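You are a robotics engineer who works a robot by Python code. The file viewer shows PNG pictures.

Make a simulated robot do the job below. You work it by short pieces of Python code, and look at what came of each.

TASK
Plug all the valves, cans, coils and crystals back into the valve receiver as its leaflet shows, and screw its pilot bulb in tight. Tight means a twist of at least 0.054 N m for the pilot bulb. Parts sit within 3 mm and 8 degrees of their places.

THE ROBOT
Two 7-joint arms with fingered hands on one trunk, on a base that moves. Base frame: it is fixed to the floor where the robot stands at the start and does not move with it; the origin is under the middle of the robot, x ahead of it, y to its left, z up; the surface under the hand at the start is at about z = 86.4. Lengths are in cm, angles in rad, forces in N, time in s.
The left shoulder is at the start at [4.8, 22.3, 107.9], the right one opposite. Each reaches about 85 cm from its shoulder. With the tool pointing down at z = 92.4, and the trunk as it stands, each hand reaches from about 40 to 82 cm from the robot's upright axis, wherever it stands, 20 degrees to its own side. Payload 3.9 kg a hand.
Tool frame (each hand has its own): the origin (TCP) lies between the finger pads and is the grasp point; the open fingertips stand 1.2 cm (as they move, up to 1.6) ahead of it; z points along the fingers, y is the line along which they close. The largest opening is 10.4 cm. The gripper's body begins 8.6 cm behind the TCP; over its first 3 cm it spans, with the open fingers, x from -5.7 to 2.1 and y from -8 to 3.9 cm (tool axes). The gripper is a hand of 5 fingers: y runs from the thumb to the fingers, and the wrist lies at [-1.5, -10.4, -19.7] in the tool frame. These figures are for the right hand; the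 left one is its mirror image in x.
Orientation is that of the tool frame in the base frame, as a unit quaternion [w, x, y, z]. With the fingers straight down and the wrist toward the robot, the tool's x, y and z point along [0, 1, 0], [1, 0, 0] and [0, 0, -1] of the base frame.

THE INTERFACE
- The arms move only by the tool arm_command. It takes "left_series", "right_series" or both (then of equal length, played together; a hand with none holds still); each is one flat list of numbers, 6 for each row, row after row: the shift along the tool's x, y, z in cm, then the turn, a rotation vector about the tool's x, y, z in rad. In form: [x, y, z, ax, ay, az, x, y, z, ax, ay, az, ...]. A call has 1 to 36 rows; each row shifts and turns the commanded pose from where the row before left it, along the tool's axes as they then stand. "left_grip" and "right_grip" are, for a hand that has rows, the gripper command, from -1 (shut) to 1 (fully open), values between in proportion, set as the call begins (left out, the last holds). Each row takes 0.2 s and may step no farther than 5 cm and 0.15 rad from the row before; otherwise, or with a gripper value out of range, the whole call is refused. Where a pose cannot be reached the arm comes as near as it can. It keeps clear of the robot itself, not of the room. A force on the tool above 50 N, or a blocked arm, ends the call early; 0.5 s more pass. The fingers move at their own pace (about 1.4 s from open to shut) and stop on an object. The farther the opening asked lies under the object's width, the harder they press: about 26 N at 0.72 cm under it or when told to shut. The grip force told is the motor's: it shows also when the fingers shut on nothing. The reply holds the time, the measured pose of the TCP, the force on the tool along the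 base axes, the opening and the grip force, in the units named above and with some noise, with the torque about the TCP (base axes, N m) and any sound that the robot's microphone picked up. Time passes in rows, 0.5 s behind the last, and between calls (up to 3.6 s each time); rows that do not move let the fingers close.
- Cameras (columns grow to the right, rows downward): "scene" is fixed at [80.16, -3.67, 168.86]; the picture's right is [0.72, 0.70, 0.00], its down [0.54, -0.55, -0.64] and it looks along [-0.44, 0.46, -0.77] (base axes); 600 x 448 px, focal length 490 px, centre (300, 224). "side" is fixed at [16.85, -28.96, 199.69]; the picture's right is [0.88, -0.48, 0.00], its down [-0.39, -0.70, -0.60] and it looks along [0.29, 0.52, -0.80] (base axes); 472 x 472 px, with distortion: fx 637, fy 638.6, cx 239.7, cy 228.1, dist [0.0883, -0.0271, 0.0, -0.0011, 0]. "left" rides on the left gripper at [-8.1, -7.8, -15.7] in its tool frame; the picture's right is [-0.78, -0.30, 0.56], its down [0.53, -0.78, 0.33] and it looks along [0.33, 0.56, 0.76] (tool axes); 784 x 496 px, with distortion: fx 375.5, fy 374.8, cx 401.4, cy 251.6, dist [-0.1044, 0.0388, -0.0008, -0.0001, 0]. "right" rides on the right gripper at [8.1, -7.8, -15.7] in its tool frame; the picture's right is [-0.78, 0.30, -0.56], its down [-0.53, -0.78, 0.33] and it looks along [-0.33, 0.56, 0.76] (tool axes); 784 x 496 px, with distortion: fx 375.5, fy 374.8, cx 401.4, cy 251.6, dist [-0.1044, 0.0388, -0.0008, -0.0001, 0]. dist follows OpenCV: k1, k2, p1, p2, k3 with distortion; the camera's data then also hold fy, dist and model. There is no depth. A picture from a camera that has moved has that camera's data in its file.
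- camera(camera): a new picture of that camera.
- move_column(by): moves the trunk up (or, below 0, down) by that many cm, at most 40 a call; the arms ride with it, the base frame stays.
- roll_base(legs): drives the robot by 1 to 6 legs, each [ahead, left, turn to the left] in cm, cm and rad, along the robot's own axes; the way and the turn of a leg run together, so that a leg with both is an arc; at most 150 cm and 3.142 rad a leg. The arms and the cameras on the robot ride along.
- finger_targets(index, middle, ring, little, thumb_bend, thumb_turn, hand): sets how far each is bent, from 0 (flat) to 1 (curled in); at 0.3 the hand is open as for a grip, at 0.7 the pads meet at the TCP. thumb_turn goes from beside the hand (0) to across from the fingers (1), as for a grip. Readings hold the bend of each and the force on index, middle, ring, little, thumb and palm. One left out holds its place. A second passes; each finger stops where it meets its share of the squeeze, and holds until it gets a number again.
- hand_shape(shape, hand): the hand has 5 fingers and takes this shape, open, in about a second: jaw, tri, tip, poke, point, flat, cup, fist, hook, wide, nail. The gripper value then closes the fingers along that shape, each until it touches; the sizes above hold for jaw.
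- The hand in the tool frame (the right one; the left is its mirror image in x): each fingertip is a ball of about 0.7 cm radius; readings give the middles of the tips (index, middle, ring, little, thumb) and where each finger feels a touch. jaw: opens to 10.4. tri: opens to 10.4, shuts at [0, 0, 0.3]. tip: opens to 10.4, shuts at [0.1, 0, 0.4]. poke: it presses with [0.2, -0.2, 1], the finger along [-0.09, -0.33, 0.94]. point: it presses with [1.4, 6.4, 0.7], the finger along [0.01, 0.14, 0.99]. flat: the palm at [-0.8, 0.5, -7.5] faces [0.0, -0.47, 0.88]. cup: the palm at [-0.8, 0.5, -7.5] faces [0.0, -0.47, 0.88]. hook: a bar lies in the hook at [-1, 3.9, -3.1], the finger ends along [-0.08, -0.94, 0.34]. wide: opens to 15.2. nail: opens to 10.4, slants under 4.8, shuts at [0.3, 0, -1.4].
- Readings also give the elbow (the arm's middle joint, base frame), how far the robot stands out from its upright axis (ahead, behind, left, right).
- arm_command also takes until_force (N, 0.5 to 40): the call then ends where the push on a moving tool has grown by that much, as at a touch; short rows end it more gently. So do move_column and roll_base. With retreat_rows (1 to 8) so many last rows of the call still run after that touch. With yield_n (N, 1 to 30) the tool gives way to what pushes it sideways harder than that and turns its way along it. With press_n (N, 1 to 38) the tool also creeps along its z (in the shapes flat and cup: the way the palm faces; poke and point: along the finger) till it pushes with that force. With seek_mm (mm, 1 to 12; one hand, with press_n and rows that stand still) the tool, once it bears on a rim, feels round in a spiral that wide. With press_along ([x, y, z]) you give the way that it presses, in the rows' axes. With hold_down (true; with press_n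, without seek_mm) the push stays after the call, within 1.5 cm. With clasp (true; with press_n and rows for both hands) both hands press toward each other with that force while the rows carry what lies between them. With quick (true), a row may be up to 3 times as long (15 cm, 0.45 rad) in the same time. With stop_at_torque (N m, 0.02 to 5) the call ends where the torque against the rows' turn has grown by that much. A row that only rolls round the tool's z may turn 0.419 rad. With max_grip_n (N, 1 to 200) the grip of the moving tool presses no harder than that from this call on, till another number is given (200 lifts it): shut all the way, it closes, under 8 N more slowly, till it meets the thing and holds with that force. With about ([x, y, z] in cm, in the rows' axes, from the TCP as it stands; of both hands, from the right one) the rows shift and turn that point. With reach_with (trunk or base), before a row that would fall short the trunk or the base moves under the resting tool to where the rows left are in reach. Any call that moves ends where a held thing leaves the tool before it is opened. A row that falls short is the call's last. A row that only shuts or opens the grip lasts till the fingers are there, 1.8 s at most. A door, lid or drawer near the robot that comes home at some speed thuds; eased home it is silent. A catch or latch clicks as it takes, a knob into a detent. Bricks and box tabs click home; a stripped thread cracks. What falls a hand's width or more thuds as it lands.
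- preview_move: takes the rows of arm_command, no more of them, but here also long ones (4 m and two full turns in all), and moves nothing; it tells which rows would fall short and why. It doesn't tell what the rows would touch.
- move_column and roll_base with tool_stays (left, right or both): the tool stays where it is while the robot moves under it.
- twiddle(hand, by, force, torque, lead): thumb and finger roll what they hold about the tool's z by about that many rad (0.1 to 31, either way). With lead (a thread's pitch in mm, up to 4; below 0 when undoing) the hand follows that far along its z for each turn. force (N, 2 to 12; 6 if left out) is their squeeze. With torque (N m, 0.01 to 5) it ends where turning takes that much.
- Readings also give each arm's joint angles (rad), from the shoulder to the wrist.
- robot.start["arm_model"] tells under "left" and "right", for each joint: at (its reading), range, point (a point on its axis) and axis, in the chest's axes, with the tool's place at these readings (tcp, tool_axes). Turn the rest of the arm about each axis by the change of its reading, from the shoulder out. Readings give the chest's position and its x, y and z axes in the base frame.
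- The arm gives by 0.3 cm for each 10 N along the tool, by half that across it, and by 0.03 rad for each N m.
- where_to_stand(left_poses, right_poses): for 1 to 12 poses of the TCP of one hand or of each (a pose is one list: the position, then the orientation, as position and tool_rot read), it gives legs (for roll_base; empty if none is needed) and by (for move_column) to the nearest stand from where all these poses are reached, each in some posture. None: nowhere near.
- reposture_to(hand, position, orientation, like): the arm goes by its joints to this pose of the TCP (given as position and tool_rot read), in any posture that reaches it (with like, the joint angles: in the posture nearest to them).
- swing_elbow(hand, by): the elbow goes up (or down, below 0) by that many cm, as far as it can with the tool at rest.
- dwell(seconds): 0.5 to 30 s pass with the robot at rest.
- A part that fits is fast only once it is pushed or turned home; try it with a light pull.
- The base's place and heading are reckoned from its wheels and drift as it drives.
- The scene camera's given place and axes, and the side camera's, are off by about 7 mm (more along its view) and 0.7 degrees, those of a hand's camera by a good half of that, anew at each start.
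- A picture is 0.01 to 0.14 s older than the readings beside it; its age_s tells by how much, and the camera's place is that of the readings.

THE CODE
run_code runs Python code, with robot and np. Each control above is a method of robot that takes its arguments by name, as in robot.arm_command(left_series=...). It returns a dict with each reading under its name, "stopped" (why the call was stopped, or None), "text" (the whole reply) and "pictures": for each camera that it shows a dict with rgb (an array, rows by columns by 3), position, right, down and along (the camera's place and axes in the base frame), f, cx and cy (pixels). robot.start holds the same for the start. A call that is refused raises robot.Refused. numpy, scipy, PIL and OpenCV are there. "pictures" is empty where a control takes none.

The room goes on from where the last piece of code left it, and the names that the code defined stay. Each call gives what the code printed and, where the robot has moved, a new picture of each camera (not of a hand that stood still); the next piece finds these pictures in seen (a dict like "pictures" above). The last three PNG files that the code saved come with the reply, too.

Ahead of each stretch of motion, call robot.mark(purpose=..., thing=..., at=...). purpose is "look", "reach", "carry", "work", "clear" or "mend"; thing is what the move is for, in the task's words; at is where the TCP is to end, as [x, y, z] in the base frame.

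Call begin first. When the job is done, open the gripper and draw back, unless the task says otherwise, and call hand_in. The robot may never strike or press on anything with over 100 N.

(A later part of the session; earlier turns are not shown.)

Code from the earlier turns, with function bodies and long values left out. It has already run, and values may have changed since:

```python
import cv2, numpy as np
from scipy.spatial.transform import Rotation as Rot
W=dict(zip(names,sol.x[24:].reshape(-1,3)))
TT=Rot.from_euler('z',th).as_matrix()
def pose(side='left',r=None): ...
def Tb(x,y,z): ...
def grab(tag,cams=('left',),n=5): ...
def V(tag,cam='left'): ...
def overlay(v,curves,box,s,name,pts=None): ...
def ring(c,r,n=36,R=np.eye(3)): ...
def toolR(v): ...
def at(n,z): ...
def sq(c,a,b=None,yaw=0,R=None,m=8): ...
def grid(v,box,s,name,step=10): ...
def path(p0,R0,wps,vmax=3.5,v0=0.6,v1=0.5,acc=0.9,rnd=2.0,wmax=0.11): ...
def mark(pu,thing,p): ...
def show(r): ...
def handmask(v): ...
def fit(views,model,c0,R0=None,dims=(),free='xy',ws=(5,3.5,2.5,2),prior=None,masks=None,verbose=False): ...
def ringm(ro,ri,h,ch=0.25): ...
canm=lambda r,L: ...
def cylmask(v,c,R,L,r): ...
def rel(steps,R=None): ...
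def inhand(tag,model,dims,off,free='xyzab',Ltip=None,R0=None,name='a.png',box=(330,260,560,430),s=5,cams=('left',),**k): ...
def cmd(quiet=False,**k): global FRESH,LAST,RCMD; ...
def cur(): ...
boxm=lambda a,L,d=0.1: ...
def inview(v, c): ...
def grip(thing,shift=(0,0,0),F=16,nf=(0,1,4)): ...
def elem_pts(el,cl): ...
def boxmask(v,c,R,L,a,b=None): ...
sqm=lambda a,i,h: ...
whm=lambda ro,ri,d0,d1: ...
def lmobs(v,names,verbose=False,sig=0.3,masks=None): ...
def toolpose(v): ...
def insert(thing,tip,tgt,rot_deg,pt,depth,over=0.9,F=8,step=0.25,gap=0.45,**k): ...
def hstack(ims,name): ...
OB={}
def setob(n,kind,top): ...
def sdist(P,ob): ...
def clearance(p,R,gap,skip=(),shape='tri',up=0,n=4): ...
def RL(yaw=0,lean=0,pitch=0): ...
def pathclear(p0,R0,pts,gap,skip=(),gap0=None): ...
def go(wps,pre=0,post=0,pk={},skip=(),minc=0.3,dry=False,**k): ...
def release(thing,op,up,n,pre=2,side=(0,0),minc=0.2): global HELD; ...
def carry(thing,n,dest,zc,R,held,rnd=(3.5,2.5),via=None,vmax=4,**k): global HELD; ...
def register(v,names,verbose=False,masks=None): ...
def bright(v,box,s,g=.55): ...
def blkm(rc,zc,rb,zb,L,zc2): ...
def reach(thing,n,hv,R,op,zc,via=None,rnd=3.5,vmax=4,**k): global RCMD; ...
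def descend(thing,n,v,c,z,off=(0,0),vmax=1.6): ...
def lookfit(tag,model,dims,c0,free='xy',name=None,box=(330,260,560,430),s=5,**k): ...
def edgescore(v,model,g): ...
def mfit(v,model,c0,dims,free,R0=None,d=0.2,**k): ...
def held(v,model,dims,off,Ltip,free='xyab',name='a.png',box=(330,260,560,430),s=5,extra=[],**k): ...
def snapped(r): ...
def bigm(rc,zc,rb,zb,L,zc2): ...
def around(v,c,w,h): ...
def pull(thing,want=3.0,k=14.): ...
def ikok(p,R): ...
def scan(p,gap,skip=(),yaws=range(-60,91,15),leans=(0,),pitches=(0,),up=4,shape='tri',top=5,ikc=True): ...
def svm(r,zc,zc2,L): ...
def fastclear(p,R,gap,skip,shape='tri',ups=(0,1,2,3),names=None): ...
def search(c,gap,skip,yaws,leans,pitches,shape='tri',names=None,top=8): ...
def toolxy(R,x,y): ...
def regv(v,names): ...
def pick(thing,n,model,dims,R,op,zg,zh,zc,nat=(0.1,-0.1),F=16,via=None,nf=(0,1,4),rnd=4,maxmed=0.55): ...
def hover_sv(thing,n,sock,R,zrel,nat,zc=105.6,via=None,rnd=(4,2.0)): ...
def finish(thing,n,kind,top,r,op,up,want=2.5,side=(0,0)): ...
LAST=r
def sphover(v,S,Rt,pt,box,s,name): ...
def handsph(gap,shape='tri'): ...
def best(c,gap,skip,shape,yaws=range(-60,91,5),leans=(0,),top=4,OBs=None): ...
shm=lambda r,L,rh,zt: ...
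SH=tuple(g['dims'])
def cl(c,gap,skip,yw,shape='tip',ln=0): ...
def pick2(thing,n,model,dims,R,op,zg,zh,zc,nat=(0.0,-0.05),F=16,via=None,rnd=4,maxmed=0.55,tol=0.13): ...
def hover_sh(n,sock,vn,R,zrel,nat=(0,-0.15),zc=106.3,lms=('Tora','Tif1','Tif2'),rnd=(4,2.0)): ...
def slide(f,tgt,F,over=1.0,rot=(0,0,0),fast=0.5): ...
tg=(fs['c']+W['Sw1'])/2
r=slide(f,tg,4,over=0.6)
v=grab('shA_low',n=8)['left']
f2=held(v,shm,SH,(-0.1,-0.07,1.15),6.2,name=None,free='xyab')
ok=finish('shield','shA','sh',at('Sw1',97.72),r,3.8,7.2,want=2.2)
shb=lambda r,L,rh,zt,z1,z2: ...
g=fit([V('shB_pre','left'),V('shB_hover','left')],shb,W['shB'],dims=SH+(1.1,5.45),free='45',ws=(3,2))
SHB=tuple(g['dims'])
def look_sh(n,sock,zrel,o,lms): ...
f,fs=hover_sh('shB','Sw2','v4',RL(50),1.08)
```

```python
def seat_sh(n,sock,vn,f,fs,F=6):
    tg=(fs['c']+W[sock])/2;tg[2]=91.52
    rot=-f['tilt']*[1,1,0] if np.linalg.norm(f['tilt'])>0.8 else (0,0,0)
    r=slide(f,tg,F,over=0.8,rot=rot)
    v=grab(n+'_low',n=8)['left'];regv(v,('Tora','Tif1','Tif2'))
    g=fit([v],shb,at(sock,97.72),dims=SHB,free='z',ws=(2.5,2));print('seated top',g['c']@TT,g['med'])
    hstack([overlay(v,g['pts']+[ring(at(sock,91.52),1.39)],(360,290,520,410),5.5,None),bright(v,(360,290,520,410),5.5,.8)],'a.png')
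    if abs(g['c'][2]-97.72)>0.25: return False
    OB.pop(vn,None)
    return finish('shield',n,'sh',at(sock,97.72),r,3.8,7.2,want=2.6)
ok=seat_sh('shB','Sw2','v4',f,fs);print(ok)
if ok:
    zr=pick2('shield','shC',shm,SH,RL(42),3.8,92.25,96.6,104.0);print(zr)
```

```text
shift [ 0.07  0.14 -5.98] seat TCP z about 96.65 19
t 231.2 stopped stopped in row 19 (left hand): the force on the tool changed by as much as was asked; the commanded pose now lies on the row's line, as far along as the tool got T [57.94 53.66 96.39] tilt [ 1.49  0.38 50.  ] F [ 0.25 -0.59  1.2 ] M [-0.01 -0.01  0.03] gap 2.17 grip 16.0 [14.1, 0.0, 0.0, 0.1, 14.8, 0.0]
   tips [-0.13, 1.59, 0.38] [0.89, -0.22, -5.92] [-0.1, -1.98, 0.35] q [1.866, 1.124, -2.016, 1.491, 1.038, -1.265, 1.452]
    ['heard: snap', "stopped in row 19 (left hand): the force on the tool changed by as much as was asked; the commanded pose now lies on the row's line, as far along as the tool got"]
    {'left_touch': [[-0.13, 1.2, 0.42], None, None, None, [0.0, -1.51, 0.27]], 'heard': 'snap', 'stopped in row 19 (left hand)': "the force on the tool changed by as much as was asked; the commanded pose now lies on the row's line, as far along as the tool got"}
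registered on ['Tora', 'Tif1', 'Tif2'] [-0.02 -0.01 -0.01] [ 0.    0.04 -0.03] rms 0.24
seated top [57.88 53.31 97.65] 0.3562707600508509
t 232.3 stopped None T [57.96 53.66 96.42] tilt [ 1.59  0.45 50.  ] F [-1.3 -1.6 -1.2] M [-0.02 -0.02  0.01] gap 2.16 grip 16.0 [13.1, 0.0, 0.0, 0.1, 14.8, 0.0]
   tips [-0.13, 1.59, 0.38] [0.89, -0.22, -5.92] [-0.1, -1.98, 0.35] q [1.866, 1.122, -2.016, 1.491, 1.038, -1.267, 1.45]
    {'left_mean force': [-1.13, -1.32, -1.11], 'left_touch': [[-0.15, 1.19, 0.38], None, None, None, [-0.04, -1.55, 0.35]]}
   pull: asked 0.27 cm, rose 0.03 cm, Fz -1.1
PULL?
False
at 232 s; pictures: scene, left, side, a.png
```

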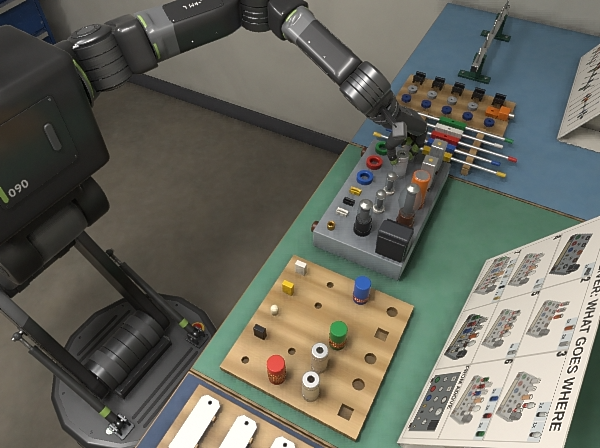

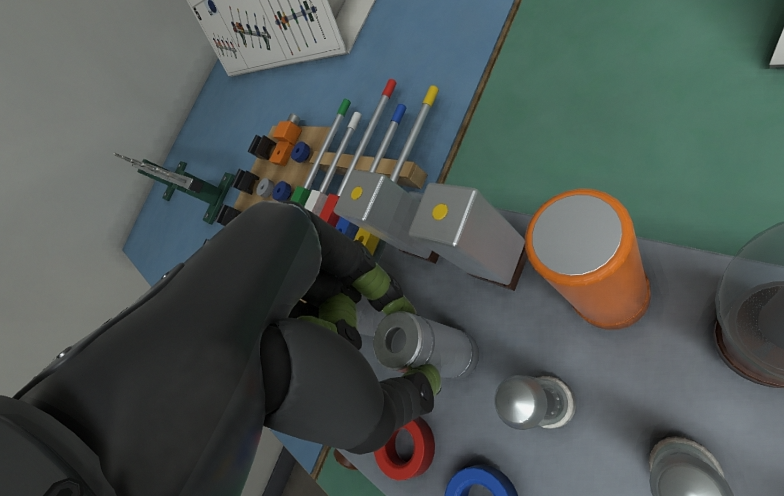

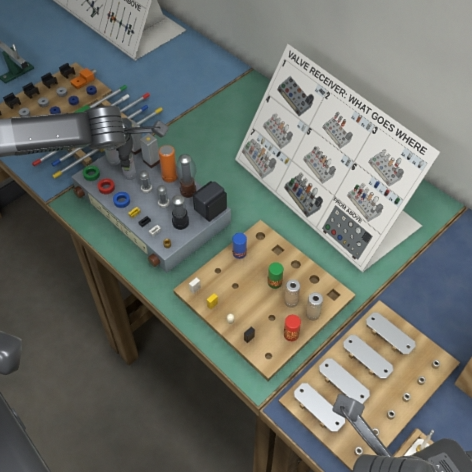

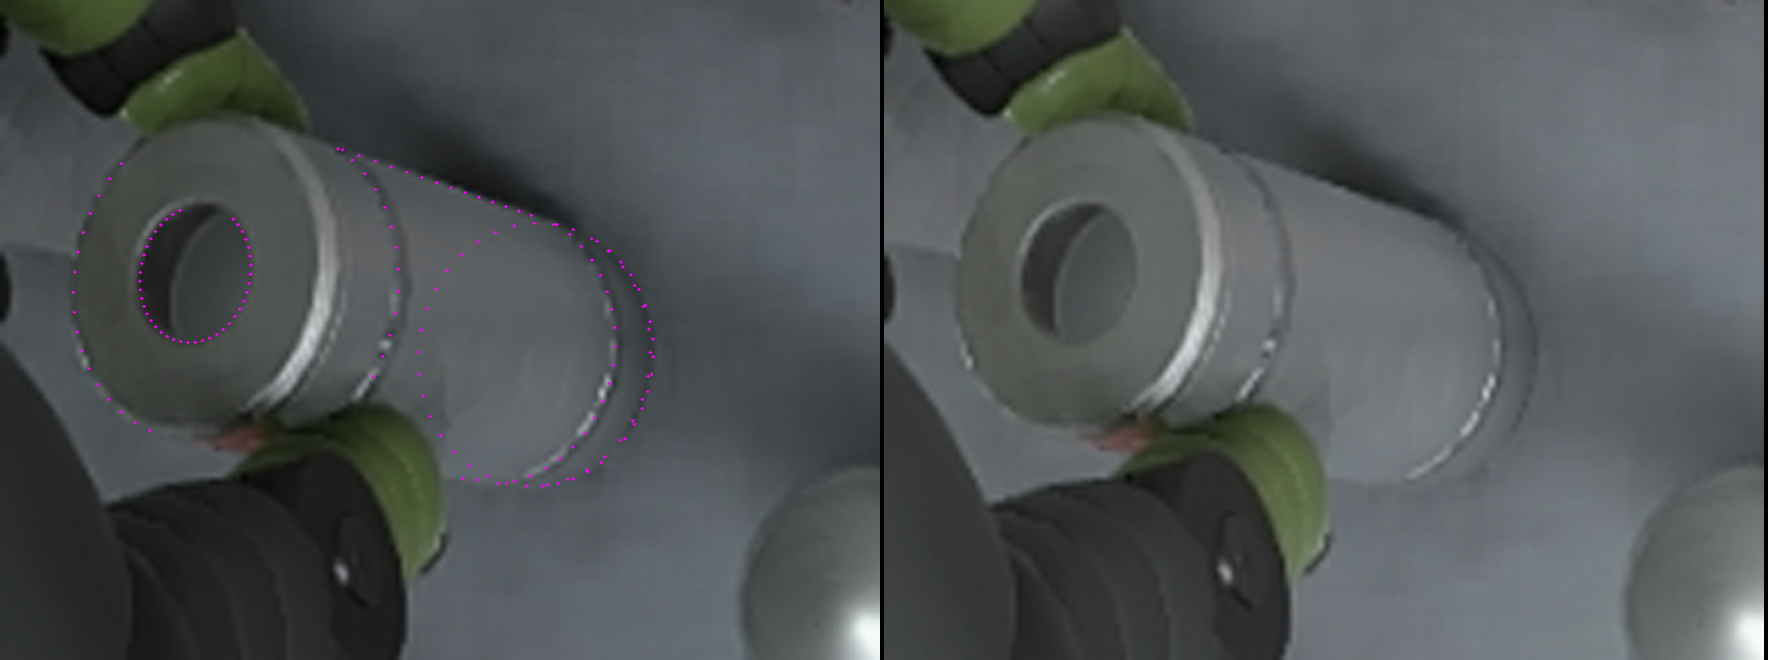

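```python
def pull(thing,want=3.0,k=11.):
    p0,_=cur();f0=LAST['left_wrist_force'][2]
    up=max((want+f0)/k,0.06);mark('work',thing,p0)
    r=cmd(left_series=rel([(0,0,up/2)]*2+[(0,0,0)]*3));fz=r['left_mean force'][2];dz=cur()[0][2]-p0[2]
    print('   pull: asked %.2f cm, rose %.2f cm, Fz %.1f'%(up,dz,fz));return fz,dz
fz,dz=pull('shield',2.6)
if fz<-1.5 and dz<0.3:
    setob('shB','sh',at('Sw2',97.72));release('shield',3.8,7.2,'shB')
    zr=pick2('shield','shC',shm,SH,RL(42),3.8,92.25,96.6,104.0);print(zr)
```

```text
t 234.0 stopped None T [57.94 53.62 96.82] tilt [ 1.56  0.29 50.  ] F [-0.29  0.08 -0.5 ] M [ 0.01 -0.   -0.04] gap 2.14 grip 16.0 [13.9, 0.0, 0.0, 0.1, 13.8, 0.1]
   tips [-0.13, 1.59, 0.38] [0.89, -0.22, -5.92] [-0.1, -1.98, 0.35] q [1.871, 1.124, -2.012, 1.494, 1.038, -1.272, 1.449]
    ['heard: pop']
    {'left_mean force': [-0.27, -0.25, -1.63], 'left_touch': [[-0.18, 1.21, 0.42], None, None, None, [0.07, -1.51, 0.33]], 'heard': 'pop'}
   pull: asked 0.13 cm, rose 0.30 cm, Fz -1.6
clearance [(1.29, 'shB', 'middle', 0), (1.6, 'if1', 'index', 0), (1.68, 'shA', 'ring', 0), (1.83, 'if2', 'index', 0)]
t 236.9 stopped None T [ 57.79  53.51 104.05] tilt [ 1.42  0.48 50.  ] F [-0.78  0.54  0.8 ] M [0.02 0.   0.  ] gap 3.78 grip 0.0 [0.1, 0.0, 0.0, 0.0, 0.0, 0.0]
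   tips [0.03, 2.58, 0.38] [0.84, -0.43, -4.79] [0.0, -2.65, 0.26] q [1.974, 1.129, -1.93, 1.484, 1.091, -1.414, 1.332]
   rows 7 err [-0.2  -0.03  0.04]
clearance [(1.8, 'big', 'index', 4), (2.08, 'shC', 'thumb', 15), (3.01, 'blk', 'thumb', 5), (3.16, 'shD', 'thumb', 15)]
t 240.7 stopped None T [61.9   6.89 96.72] tilt [ 0.16 -0.02 42.1 ] F [-0.51 -1.41  0.4 ] M [ 0.   -0.03  0.03] gap 3.78 grip 0.0 [0.0, 0.0, 0.1, 0.0, 0.0, 0.0]
   tips [0.03, 2.58, 0.38] [0.84, -0.43, -4.79] [0.0, -2.65, 0.26] q [1.723, 0.066, -1.871, 1.094, 1.19, -1.552, 1.881]
   rows 16 err [ 0.4  -0.05  0.04]
registered on ['shC', 'shD', 'grn'] [ 0.01 -0.02  0.05] [-0.1   0.06 -0.03] rms 0.32
shC seen [ 0.02 -0.    0.  ] med 0.27 [np.float32(9.32), np.float32(9.32), np.float32(9.32)]
clearance [(0.88, 'shC', 'middle', 3), (1.52, 'grn', 'index', 3), (1.62, 'red', 'thumb', 3), (1.83, 'shD', 'thumb', 3)]
t 242.1 stopped None T [61.61  6.91 92.51] tilt [ 0.16 -0.02 42.1 ] F [-0.33 -0.42  0.5 ] M [ 0.03  0.01 -0.02] gap 3.78 grip 0.1 [0.1, 0.0, 0.1, 0.1, 0.0, 0.0]
   tips [0.03, 2.58, 0.38] [0.84, -0.43, -4.79] [0.0, -2.65, 0.26] q [1.653, 0.061, -1.89, 1.089, 1.141, -1.513, 1.92]
   rows 4 err [-0.1   0.05 -0.14]
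registered on ['shC', 'shD'] [ 0.01 -0.04 -0.02] [-0.06 -0.1  -0.02] rms 0.35
shC rel [-0.05 -0.11  1.15] med 0.19 tilt bias [0.74 0.13]
t 244.4 stopped None T [61.77  7.09 92.61] tilt [ 0.16 -0.02 42.1 ] F [ 0.6 -0.8  0.4] M [-0.02 -0.03  0.  ] gap 2.32 grip 7.5 [6.0, 0.1, 0.2, 0.0, 5.8, 0.0]
   tips [0.04, 1.62, 0.36] [0.79, -0.31, -5.84] [-0.05, -2.02, 0.4] q [1.655, 0.066, -1.888, 1.091, 1.141, -1.511, 1.916]
    {'left_mean force': [-0.02, 0.12, 0.07], 'left_touch': [[0.08, 1.13, 0.36], None, None, None, [0.24, -1.61, 0.31]]}
[-0.05 -0.11  1.15]
at 244 s; pictures: scene, left, side, c.png, b.png
```

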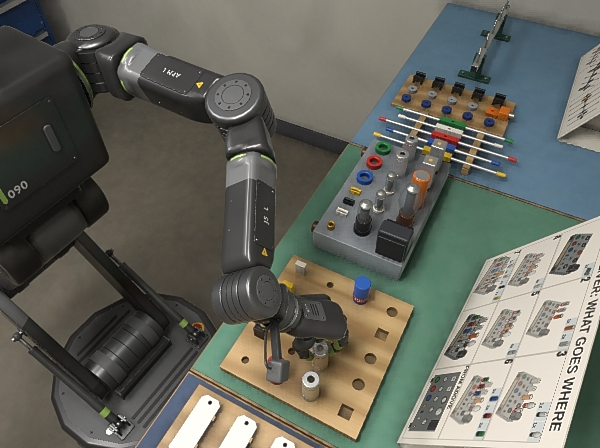

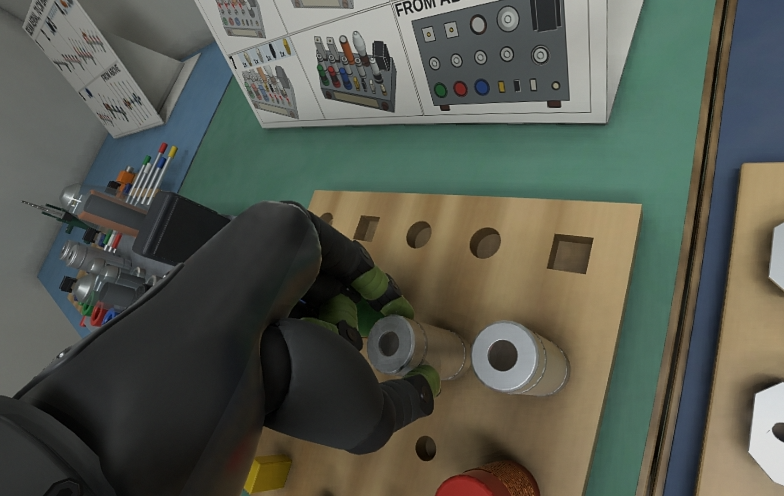

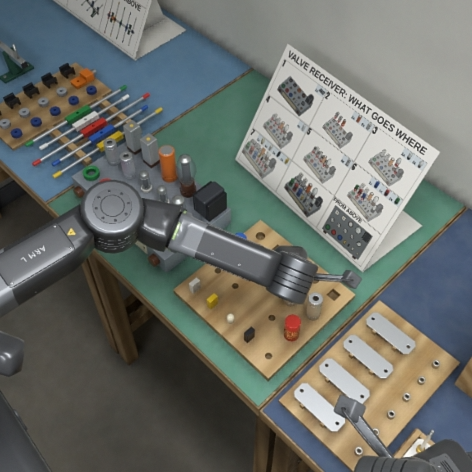

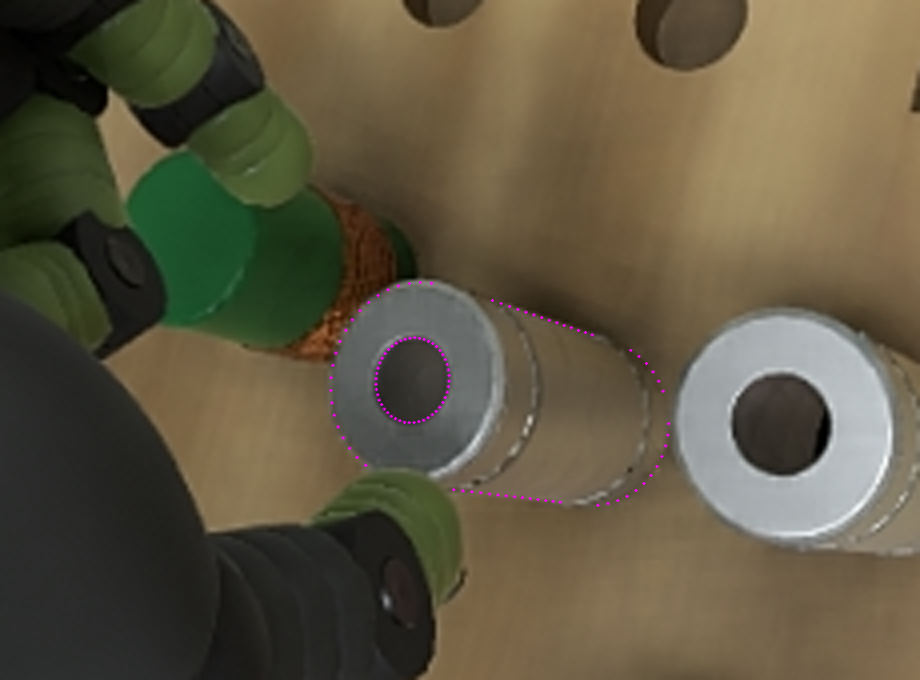

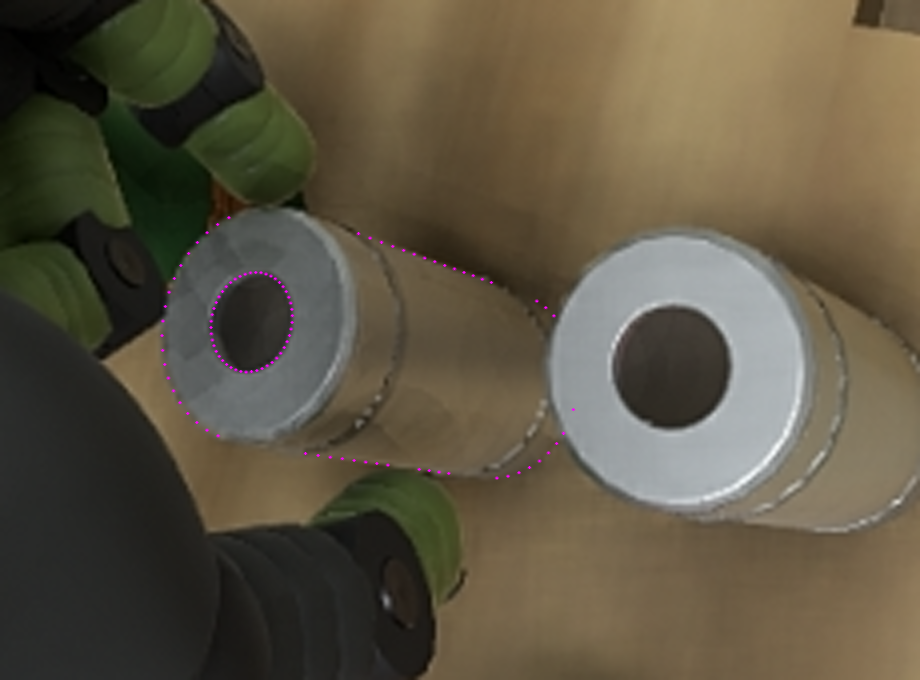

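```python
setob('shB','sh',at('Sw2',98.2))
f,fs=hover_sh('shC','Sw3','v2',RL(50),1.1)
v=V('shC_ins','left')
for s in ('Sw1','Sw2'):
    g=fit([v],lambda:[('c',0,.58,'all')],at(s,97.8),free='z');print(s,g['c']@TT,g['med'],g['n'])
```

```text
clearance [(1.11, 'v2', 'held', 19), (1.32, 'blk', 'held', 13), (1.52, 'grn', 'index', 0), (1.92, 'shD', 'thumb', 0)]
t 249.5 stopped None T [ 57.9   47.59 103.01] tilt [-0.02 -0.17 50.36] F [-0.4 -0.3 -0.5] M [ 0.02 -0.02  0.01] gap 2.12 grip 7.2 [6.2, 0.0, 0.0, 0.0, 6.0, 0.0]
   tips [0.04, 1.62, 0.36] [0.79, -0.31, -5.84] [0.01, -2.05, 0.24] q [1.976, 1.061, -1.96, 1.588, 1.101, -1.449, 1.513]
    {'left_touch': [[0.12, 1.24, 0.4], None, None, None, [0.23, -1.55, 0.28]]}
   rows 20 err [-0.13 -0.08 -0.  ]
registered on ['Tora', 'Tif1', 'Tif2'] [ 0.   -0.07 -0.01] [-0.09 -0.   -0.03] rms 0.24
held: top [ 57.51  47.6  103.97] rel [-0.22  0.08  1.1 ] tilt [-0.4  -0.96  0.  ] tip [57.61 47.56 97.77] med 0.22 n 140 [np.float32(8.73), np.float32(8.73), np.float32(8.72), np.float32(8.68), np.float32(8.65)]
valve [57.89 47.5  97.12] [57.87 47.49 92.26] 0.1339056283518577 84
Sw1 [57.88 59.1  97.66] 0.22789574728369114 45
Sw2 [57.88 53.31 97.84] 0.18829083930222174 10
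at 249 s; pictures: scene, left, side, a.png
```

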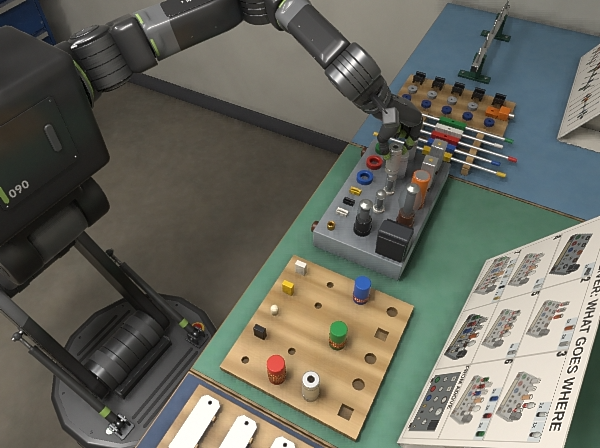

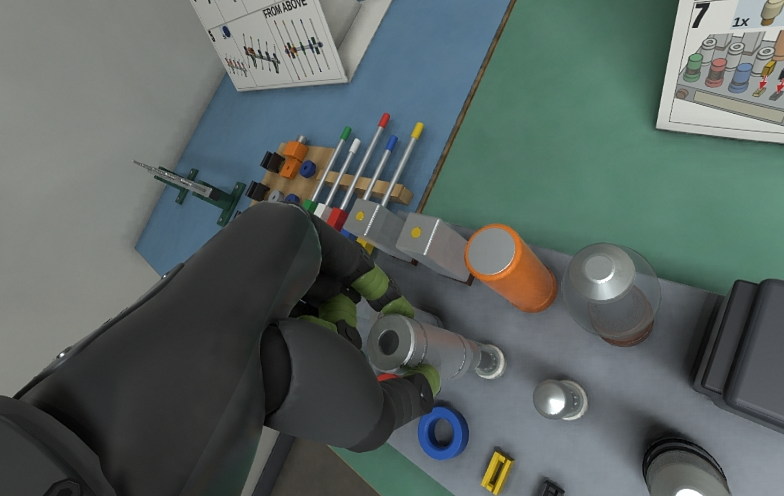

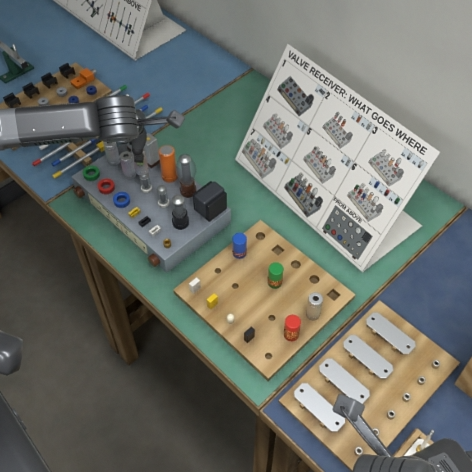

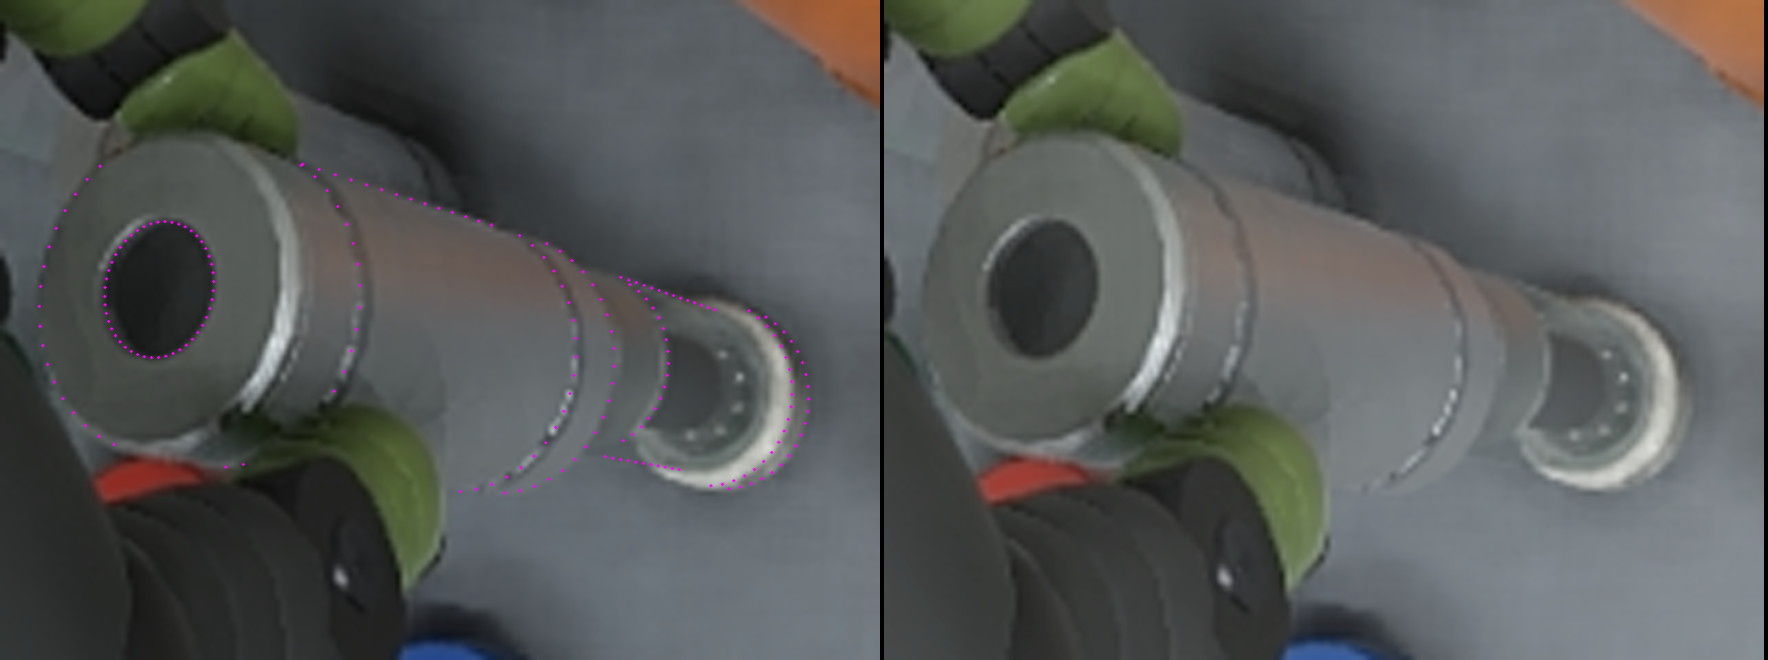

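```python
def popped(r): return 'pop' in str(r.get('heard',''))
def tug(thing,up):
    p0,_=cur();mark('work',thing,p0)
    r=cmd(left_series=rel([(0,0,up/2)]*2+[(0,0,0)]*3));fz=r['left_mean force'][2];dz=cur()[0][2]-p0[2]
    print('   pull: asked %.2f cm, rose %.2f cm, Fz %.1f'%(up,dz,fz),'POP' if popped(r) else '');return r,fz,dz
def seat_sh(n,sock,vn,f,fs,F=6):
    tg=(fs['c']+W[sock])/2;tg[2]=91.52
    rot=-f['tilt']*[1,1,0] if np.linalg.norm(f['tilt'])>0.8 else (0,0,0)
    r=slide(f,tg,F,over=0.8,rot=rot)
    v=grab(n+'_low',n=8)['left'];regv(v,('Tora','Tif1','Tif2'))
    g=fit([v],shb,at(sock,97.72),dims=SHB,free='z',ws=(2.5,2));print('seated top',g['c']@TT,g['med'])
    hstack([overlay(v,g['pts']+[ring(at(sock,91.52),1.39)],(360,290,520,410),5.5,None),bright(v,(360,290,520,410),5.5,.8)],'a.png')
    if abs(g['c'][2]-97.72)>0.25 or not snapped(r): return False
    OB.pop(vn,None);f0=r['left_wrist_force'][2]
    r,fz,dz=tug('shield',float(np.clip((1.0+f0)/12,0.15,0.32)))
    return not popped(r) and fz<-0.5 and dz<0.22
ok=seat_sh('shC','Sw3','v2',f,fs);print(ok)
```

```text
shift [ 0.35 -0.1  -6.25] seat TCP z about 96.62 20
t 254.0 stopped stopped in row 20 (left hand): the force on the tool changed by as much as was asked; the commanded pose now lies on the row's line, as far along as the tool got T [58.22 47.25 96.41] tilt [ 0.83  0.47 50.36] F [1.58 0.06 0.3 ] M [ 0.04 -0.   -0.03] gap 2.11 grip 13.3 [12.4, 0.0, 0.0, 0.0, 10.5, 0.0]
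   tips [0.04, 1.71, 0.35] [0.79, -0.31, -5.84] [0.03, -1.79, 0.2] q [1.836, 1.044, -1.97, 1.573, 1.031, -1.36, 1.592]
    ['heard: snap', "stopped in row 20 (left hand): the force on the tool changed by as much as was asked; the commanded pose now lies on the row's line, as far along as the tool got"]
    {'left_touch': [[0.07, 1.33, 0.43], None, None, None, [0.21, -1.45, 0.24]], 'heard': 'snap', 'stopped in row 20 (left hand)': "the force on the tool changed by as much as was asked; the commanded pose now lies on the row's line, as far along as the tool got"}
registered on ['Tora', 'Tif1', 'Tif2'] [ 0.02 -0.03  0.03] [-0.04  0.06 -0.02] rms 0.31
seated top [57.87 47.49 97.7 ] 0.46435190160629103
t 255.4 stopped None T [58.2  47.47 96.4 ] tilt [ 0.8   0.9  50.24] F [ 2.12  0.12 -0.2 ] M [ 0.08 -0.04  0.01] gap 2.11 grip 7.2 [7.2, 0.0, 0.0, 0.0, 5.5, 0.0]
   tips [0.04, 1.71, 0.35] [0.79, -0.31, -5.84] [-0.17, -1.9, 0.14] q [1.838, 1.042, -1.969, 1.566, 1.04, -1.361, 1.581]
    {'left_mean force': [1.91, 1.14, -0.83], 'left_touch': [[0.06, 1.29, 0.39], None, None, None, [0.18, -1.4, 0.25]]}
   pull: asked 0.15 cm, rose 0.05 cm, Fz -0.8 
True
at 255 s; pictures: scene, left, side, a.png
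```

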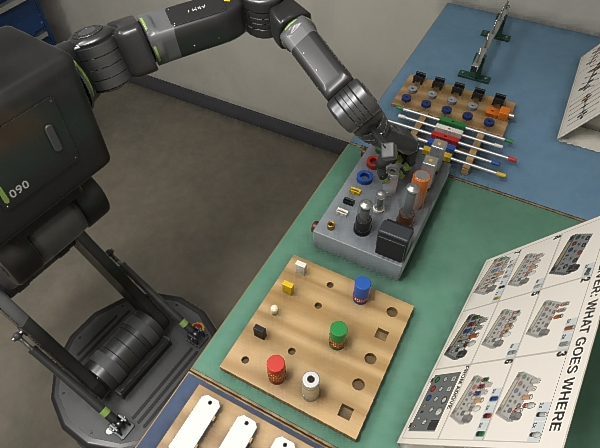

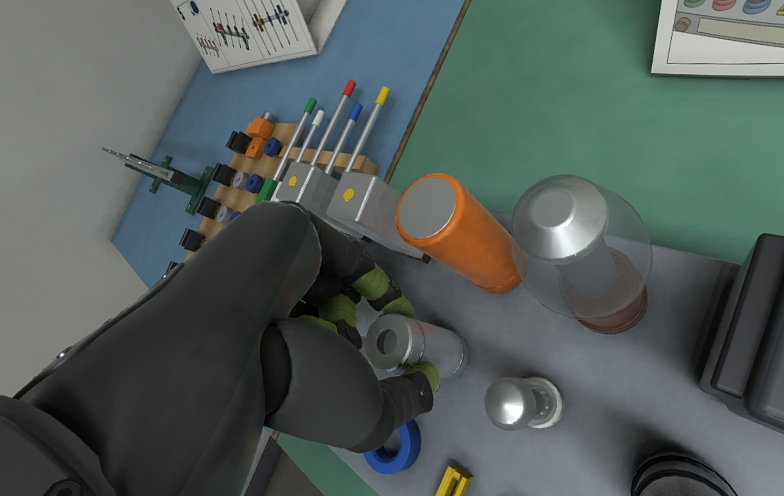

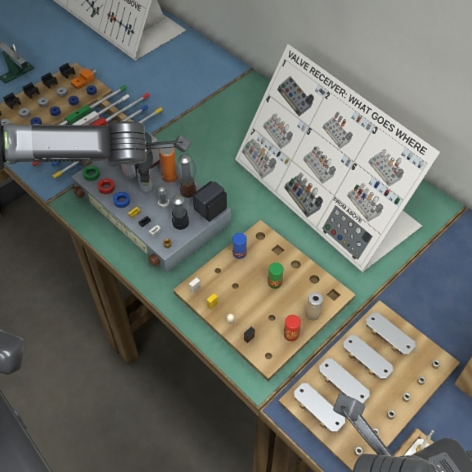

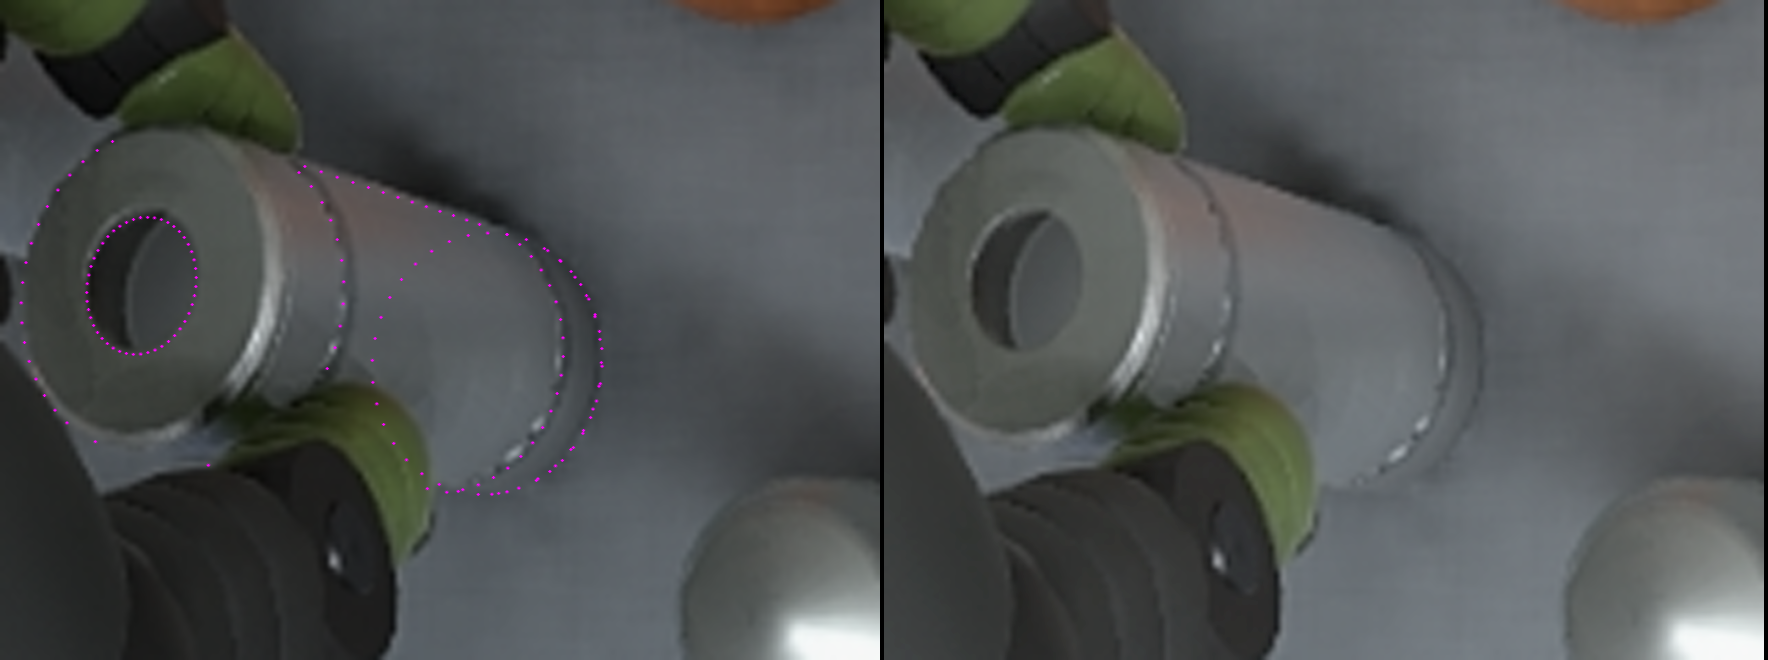

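```python
setob('shC','sh',at('Sw3',97.72));HELD=None
p0,R0=cur();R=RL(52)
release('shield',3.8,4.3,'shC')
hv=at('Sw2',100.9)+Tb(0.05,0.05,0);mark('mend','shield',hv);RCMD=pose()[1]
go([(hv,R)],pk=dict(vmax=2.5,v0=1.0))
v=grab('shB_again',n=10)['left'];regv(v,('Tora','Tif1','Tif2'))
g=fit([v],shb,at('Sw2',97.8),dims=SHB,free='z');print(g['c']@TT,g['med'])
g2=fit([v],shb,g['c'],dims=SHB,free='xyab');print(g2['c']@TT,np.degrees(g2['x'][3:5]),g2['med'])
g3=fit([v],shb,at('Sw3',97.72),dims=SHB,free='z');print('third',g3['c']@TT,g3['med'])
hstack([overlay(v,g['pts']+[ring(at('Sw2',91.52),1.39)],(380,290,540,410),5.5,None),bright(v,(380,290,540,410),5.5,.8)],'a.png')
```

```text
clearance [(0.9, 'shC', 'middle', 0), (0.92, 'shB', 'ring', 0), (1.56, 'if2', 'index', 0), (1.63, 'ora', 'index', 0)]
t 257.9 stopped None T [ 58.01  47.32 100.82] tilt [ 0.73  0.99 50.24] F [0.43 0.4  0.5 ] M [-0.02 -0.02 -0.01] gap 3.64 grip 0.1 [0.1, 0.0, 0.0, 0.0, 0.1, 0.0]
   tips [0.05, 2.6, 0.33] [0.77, -0.29, -4.83] [-0.06, -2.69, 0.32] q [1.902, 1.052, -1.92, 1.573, 1.079, -1.445, 1.517]
   rows 6 err [-0.23 -0.08  0.14]
clearance [(1.62, 'shB', 'index', 2), (2.08, 'shC', 'thumb', 1), (2.78, 'if2', 'index', 1), (3.0, 'ora', 'index', 0)]
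t 259.0 stopped None T [ 58.    53.5  100.69] tilt [ 0.17 -0.02 51.89] F [ 0.12 -0.66  0.2 ] M [0.   0.04 0.05] gap 3.64 grip 0.1 [0.0, 0.0, 0.1, 0.1, 0.0, 0.1]
   tips [0.05, 2.6, 0.33] [0.77, -0.29, -4.83] [-0.06, -2.69, 0.32] q [1.899, 1.138, -1.927, 1.494, 1.061, -1.363, 1.412]
   rows 4 err [ 0.04  0.14 -0.12]
registered on ['Tora', 'Tif1', 'Tif2'] [-0.1  -0.04 -0.03] [-0.06  0.14  0.02] rms 0.27
[57.88 53.31 97.78] 0.3823278945594703
[57.85 53.3  97.78] [0.36 0.26] 0.2572621218669474
third [57.87 47.49 97.53] 0.40097294240020337
at 259 s; pictures: scene, left, side, a.png
```

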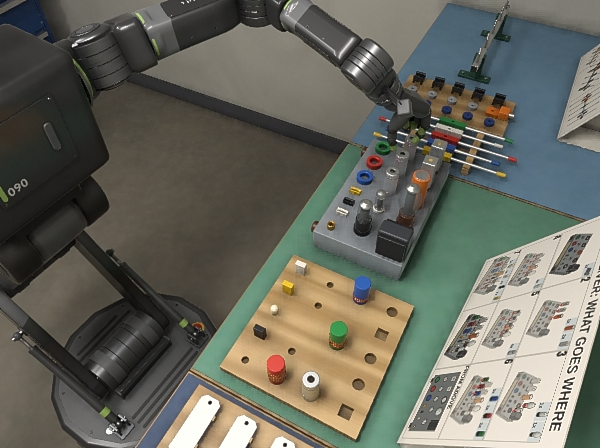

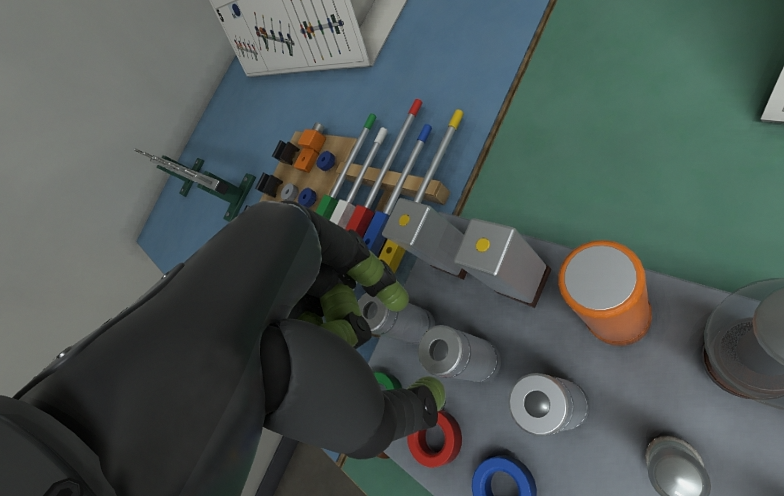

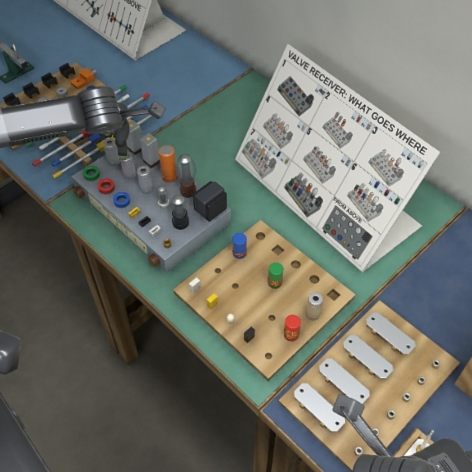

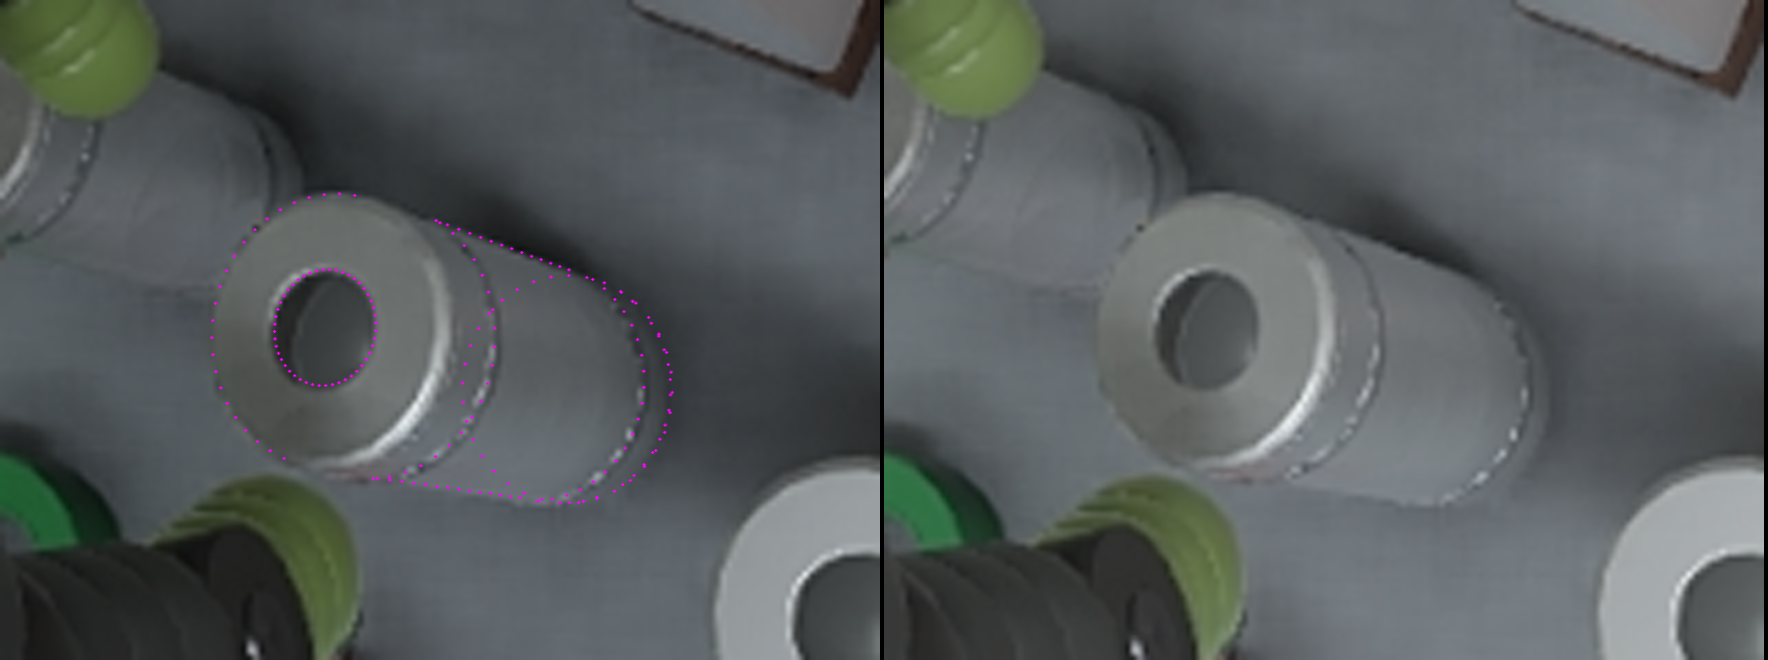

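```python
setob('shB','sh',g['c']);off=R@np.array([0,-0.08,.35]);OFF=-(off@TT)
tg=at('Sw2',96.35+OFF[2])+Tb(OFF[0],OFF[1],0);mark('mend','shield',tg)
p0,_=cur();go([(p0+inview(v,tg),RCMD)],pk=dict(vmax=1.6),skip=('shB',))
v=grab('shB_pre2',n=8)['left'];regv(v,('Tora','Tif1','Tif2'))
g=fit([v],shb,at('Sw2',97.78),dims=SHB,free='xy');rl=(g['c']-toolpose(v)[1])@TT;sh=(rl+OFF)*[1,1,0];print(rl,sh,g['med'])
if np.linalg.norm(sh)<0.13: sh*=0
assert np.linalg.norm(sh)<0.4
mark('mend','shield',cur()[0]+Tb(*sh))
rows=(rel([sh])+[0.]*24) if sh.any() else [0.]*6
r=cmd(left_series=rows,left_grip=-1,max_grip_n=16)
assert min(r['left_finger forces'][0],r['left_finger forces'][4])>2
mark('mend','shield',cur()[0]+Tb(0,0,1.3))
r=cmd(left_series=rel([(0,0,.3),(0,0,.5),(0,0,.5)]))
```

```text
clearance [(0.8, 'shB', 'middle', 3), (1.12, 'shC', 'thumb', 3), (1.23, 'shA', 'ring', 3), (1.51, 'if1', 'index', 3)]
t 260.3 stopped None T [58.22 53.27 96.66] tilt [ 0.24 -0.12 51.89] F [-0.3  0.4 -0.3] M [ 0.01 -0.01 -0.01] gap 3.64 grip 0.1 [0.1, 0.0, 0.1, 0.0, 0.0, 0.0]
   tips [0.05, 2.6, 0.33] [0.77, -0.29, -4.83] [-0.06, -2.69, 0.32] q [1.806, 1.126, -1.936, 1.482, 1.021, -1.29, 1.475]
   rows 4 err [ 0.   -0.07  0.  ]
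registered on ['Tora', 'Tif1', 'Tif2'] [-0.02 -0.02 -0.04] [-0.04 -0.02  0.03] rms 0.32
[-0.22 -0.06  1.16] [-0.17  0.    0.  ] 0.39351973621500674
t 261.8 stopped None T [58.11 53.42 96.6 ] tilt [ 0.17 -0.02 51.89] F [-0.34 -0.11  0.  ] M [0.04 0.02 0.  ] gap 2.07 grip 16.4 [16.0, 0.0, 0.0, 0.0, 16.2, 0.0]
   tips [-0.06, 1.74, 0.38] [0.8, -0.21, -5.31] [0.03, -1.67, 0.28] q [1.806, 1.131, -1.934, 1.491, 1.019, -1.292, 1.477]
    {'left_mean force': [0.13, -0.18, -0.01], 'left_touch': [[-0.08, 1.45, 0.42], None, None, None, [0.07, -1.18, 0.28]]}
t 263.0 stopped None T [57.98 53.25 97.92] tilt [ 0.24 -0.12 51.89] F [ 0.67 -0.19 -0.5 ] M [-0.02  0.02 -0.01] gap 1.94 grip 16.4 [15.1, 0.0, 0.1, 0.1, 15.2, 0.1]
   tips [-0.07, 1.68, 0.33] [0.82, -0.24, -5.78] [0.03, -1.67, 0.28] q [1.827, 1.134, -1.92, 1.496, 1.028, -1.319, 1.459]
    {'left_touch': [[-0.11, 1.33, 0.36], None, None, None, [0.11, -1.21, 0.24]]}
at 263 s; pictures: scene, left, side
```

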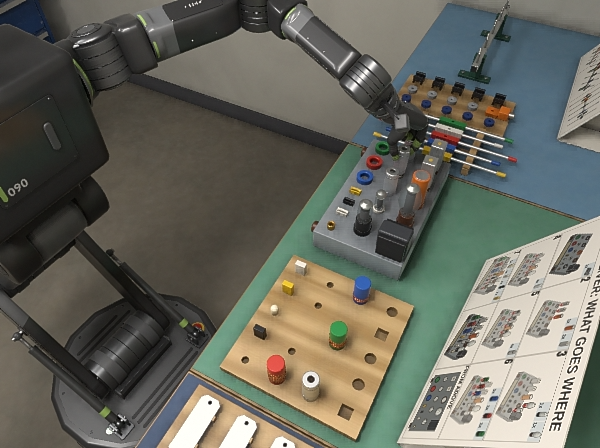

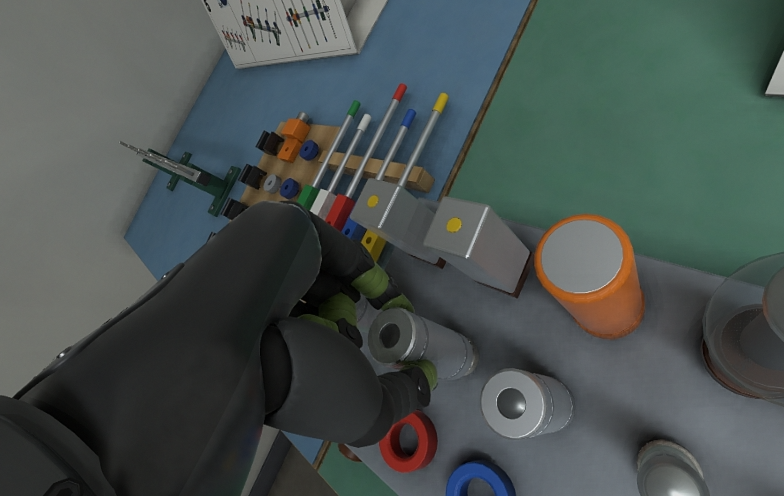

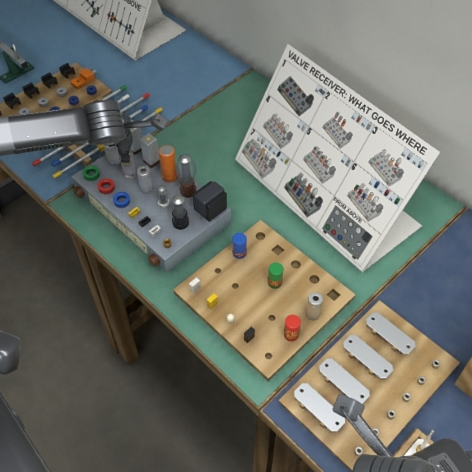

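```python
mark('mend','shield',cur()[0]+Tb(0,0,-1.45))
r=cmd(left_series=rel([(0,0,-.25)]*10),until_force=7)
if snapped(r):
    f0=r['left_wrist_force'][2]
    r,fz,dz=tug('shield',float(np.clip((1.0+f0)/12,0.15,0.32)))
v=grab('shB_low2',n=8)['left'];regv(v,('Tora','Tif1','Tif2'))
g=fit([v],shb,at('Sw2',97.72),dims=SHB,free='z',ws=(2.5,2));print('seated top',g['c']@TT,g['med'])
hstack([overlay(v,g['pts']+[ring(at('Sw2',91.52),1.39)],(360,290,520,410),5.5,None),bright(v,(360,290,520,410),5.5,.8)],'a.png')
```

```text
t 265.5 stopped stopped in row 10 (left hand): the force on the tool changed by as much as was asked; the commanded pose now lies on the row's line, as far along as the tool got T [58.05 53.3  96.38] tilt [ 0.33 -0.05 52.  ] F [-1.13 -0.3   2.9 ] M [ 0.03 -0.04  0.01] gap 1.9 grip 15.6 [15.5, 0.0, 0.1, 0.1, 16.4, 0.1]
   tips [-0.07, 1.68, 0.33] [0.82, -0.22, -5.96] [-0.15, -1.8, 0.31] q [1.789, 1.133, -1.916, 1.492, 1.007, -1.293, 1.48]
    ['heard: snap', "stopped in row 10 (left hand): the force on the tool changed by as much as was asked; the commanded pose now lies on the row's line, as far along as the tool got"]
    {'left_touch': [[-0.11, 1.34, 0.43], None, None, None, [0.07, -1.29, 0.28]], 'heard': 'snap', 'stopped in row 10 (left hand)': "the force on the tool changed by as much as was asked; the commanded pose now lies on the row's line, as far along as the tool got"}
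t 266.6 stopped None T [57.99 53.31 96.37] tilt [ 0.36  0.12 51.89] F [-2.47 -0.64 -3.  ] M [ 0.05 -0.03 -0.02] gap 1.88 grip 16.2 [14.4, 0.0, 0.0, 0.0, 16.2, 0.0]
   tips [-0.07, 1.68, 0.33] [0.82, -0.22, -5.96] [-0.15, -1.8, 0.31] q [1.789, 1.134, -1.915, 1.494, 1.009, -1.297, 1.477]
    {'left_mean force': [-1.69, -0.98, -2.68], 'left_touch': [[-0.1, 1.3, 0.38], None, None, None, [-0.01, -1.3, 0.33]]}
   pull: asked 0.32 cm, rose 0.01 cm, Fz -2.7 
registered on ['Tora', 'Tif1', 'Tif2'] [-0.03 -0.03 -0.02] [-0.13  0.05  0.04] rms 0.21
seated top [57.88 53.31 97.68] 0.3801887133424211
at 267 s; pictures: scene, left, side, a.png
```

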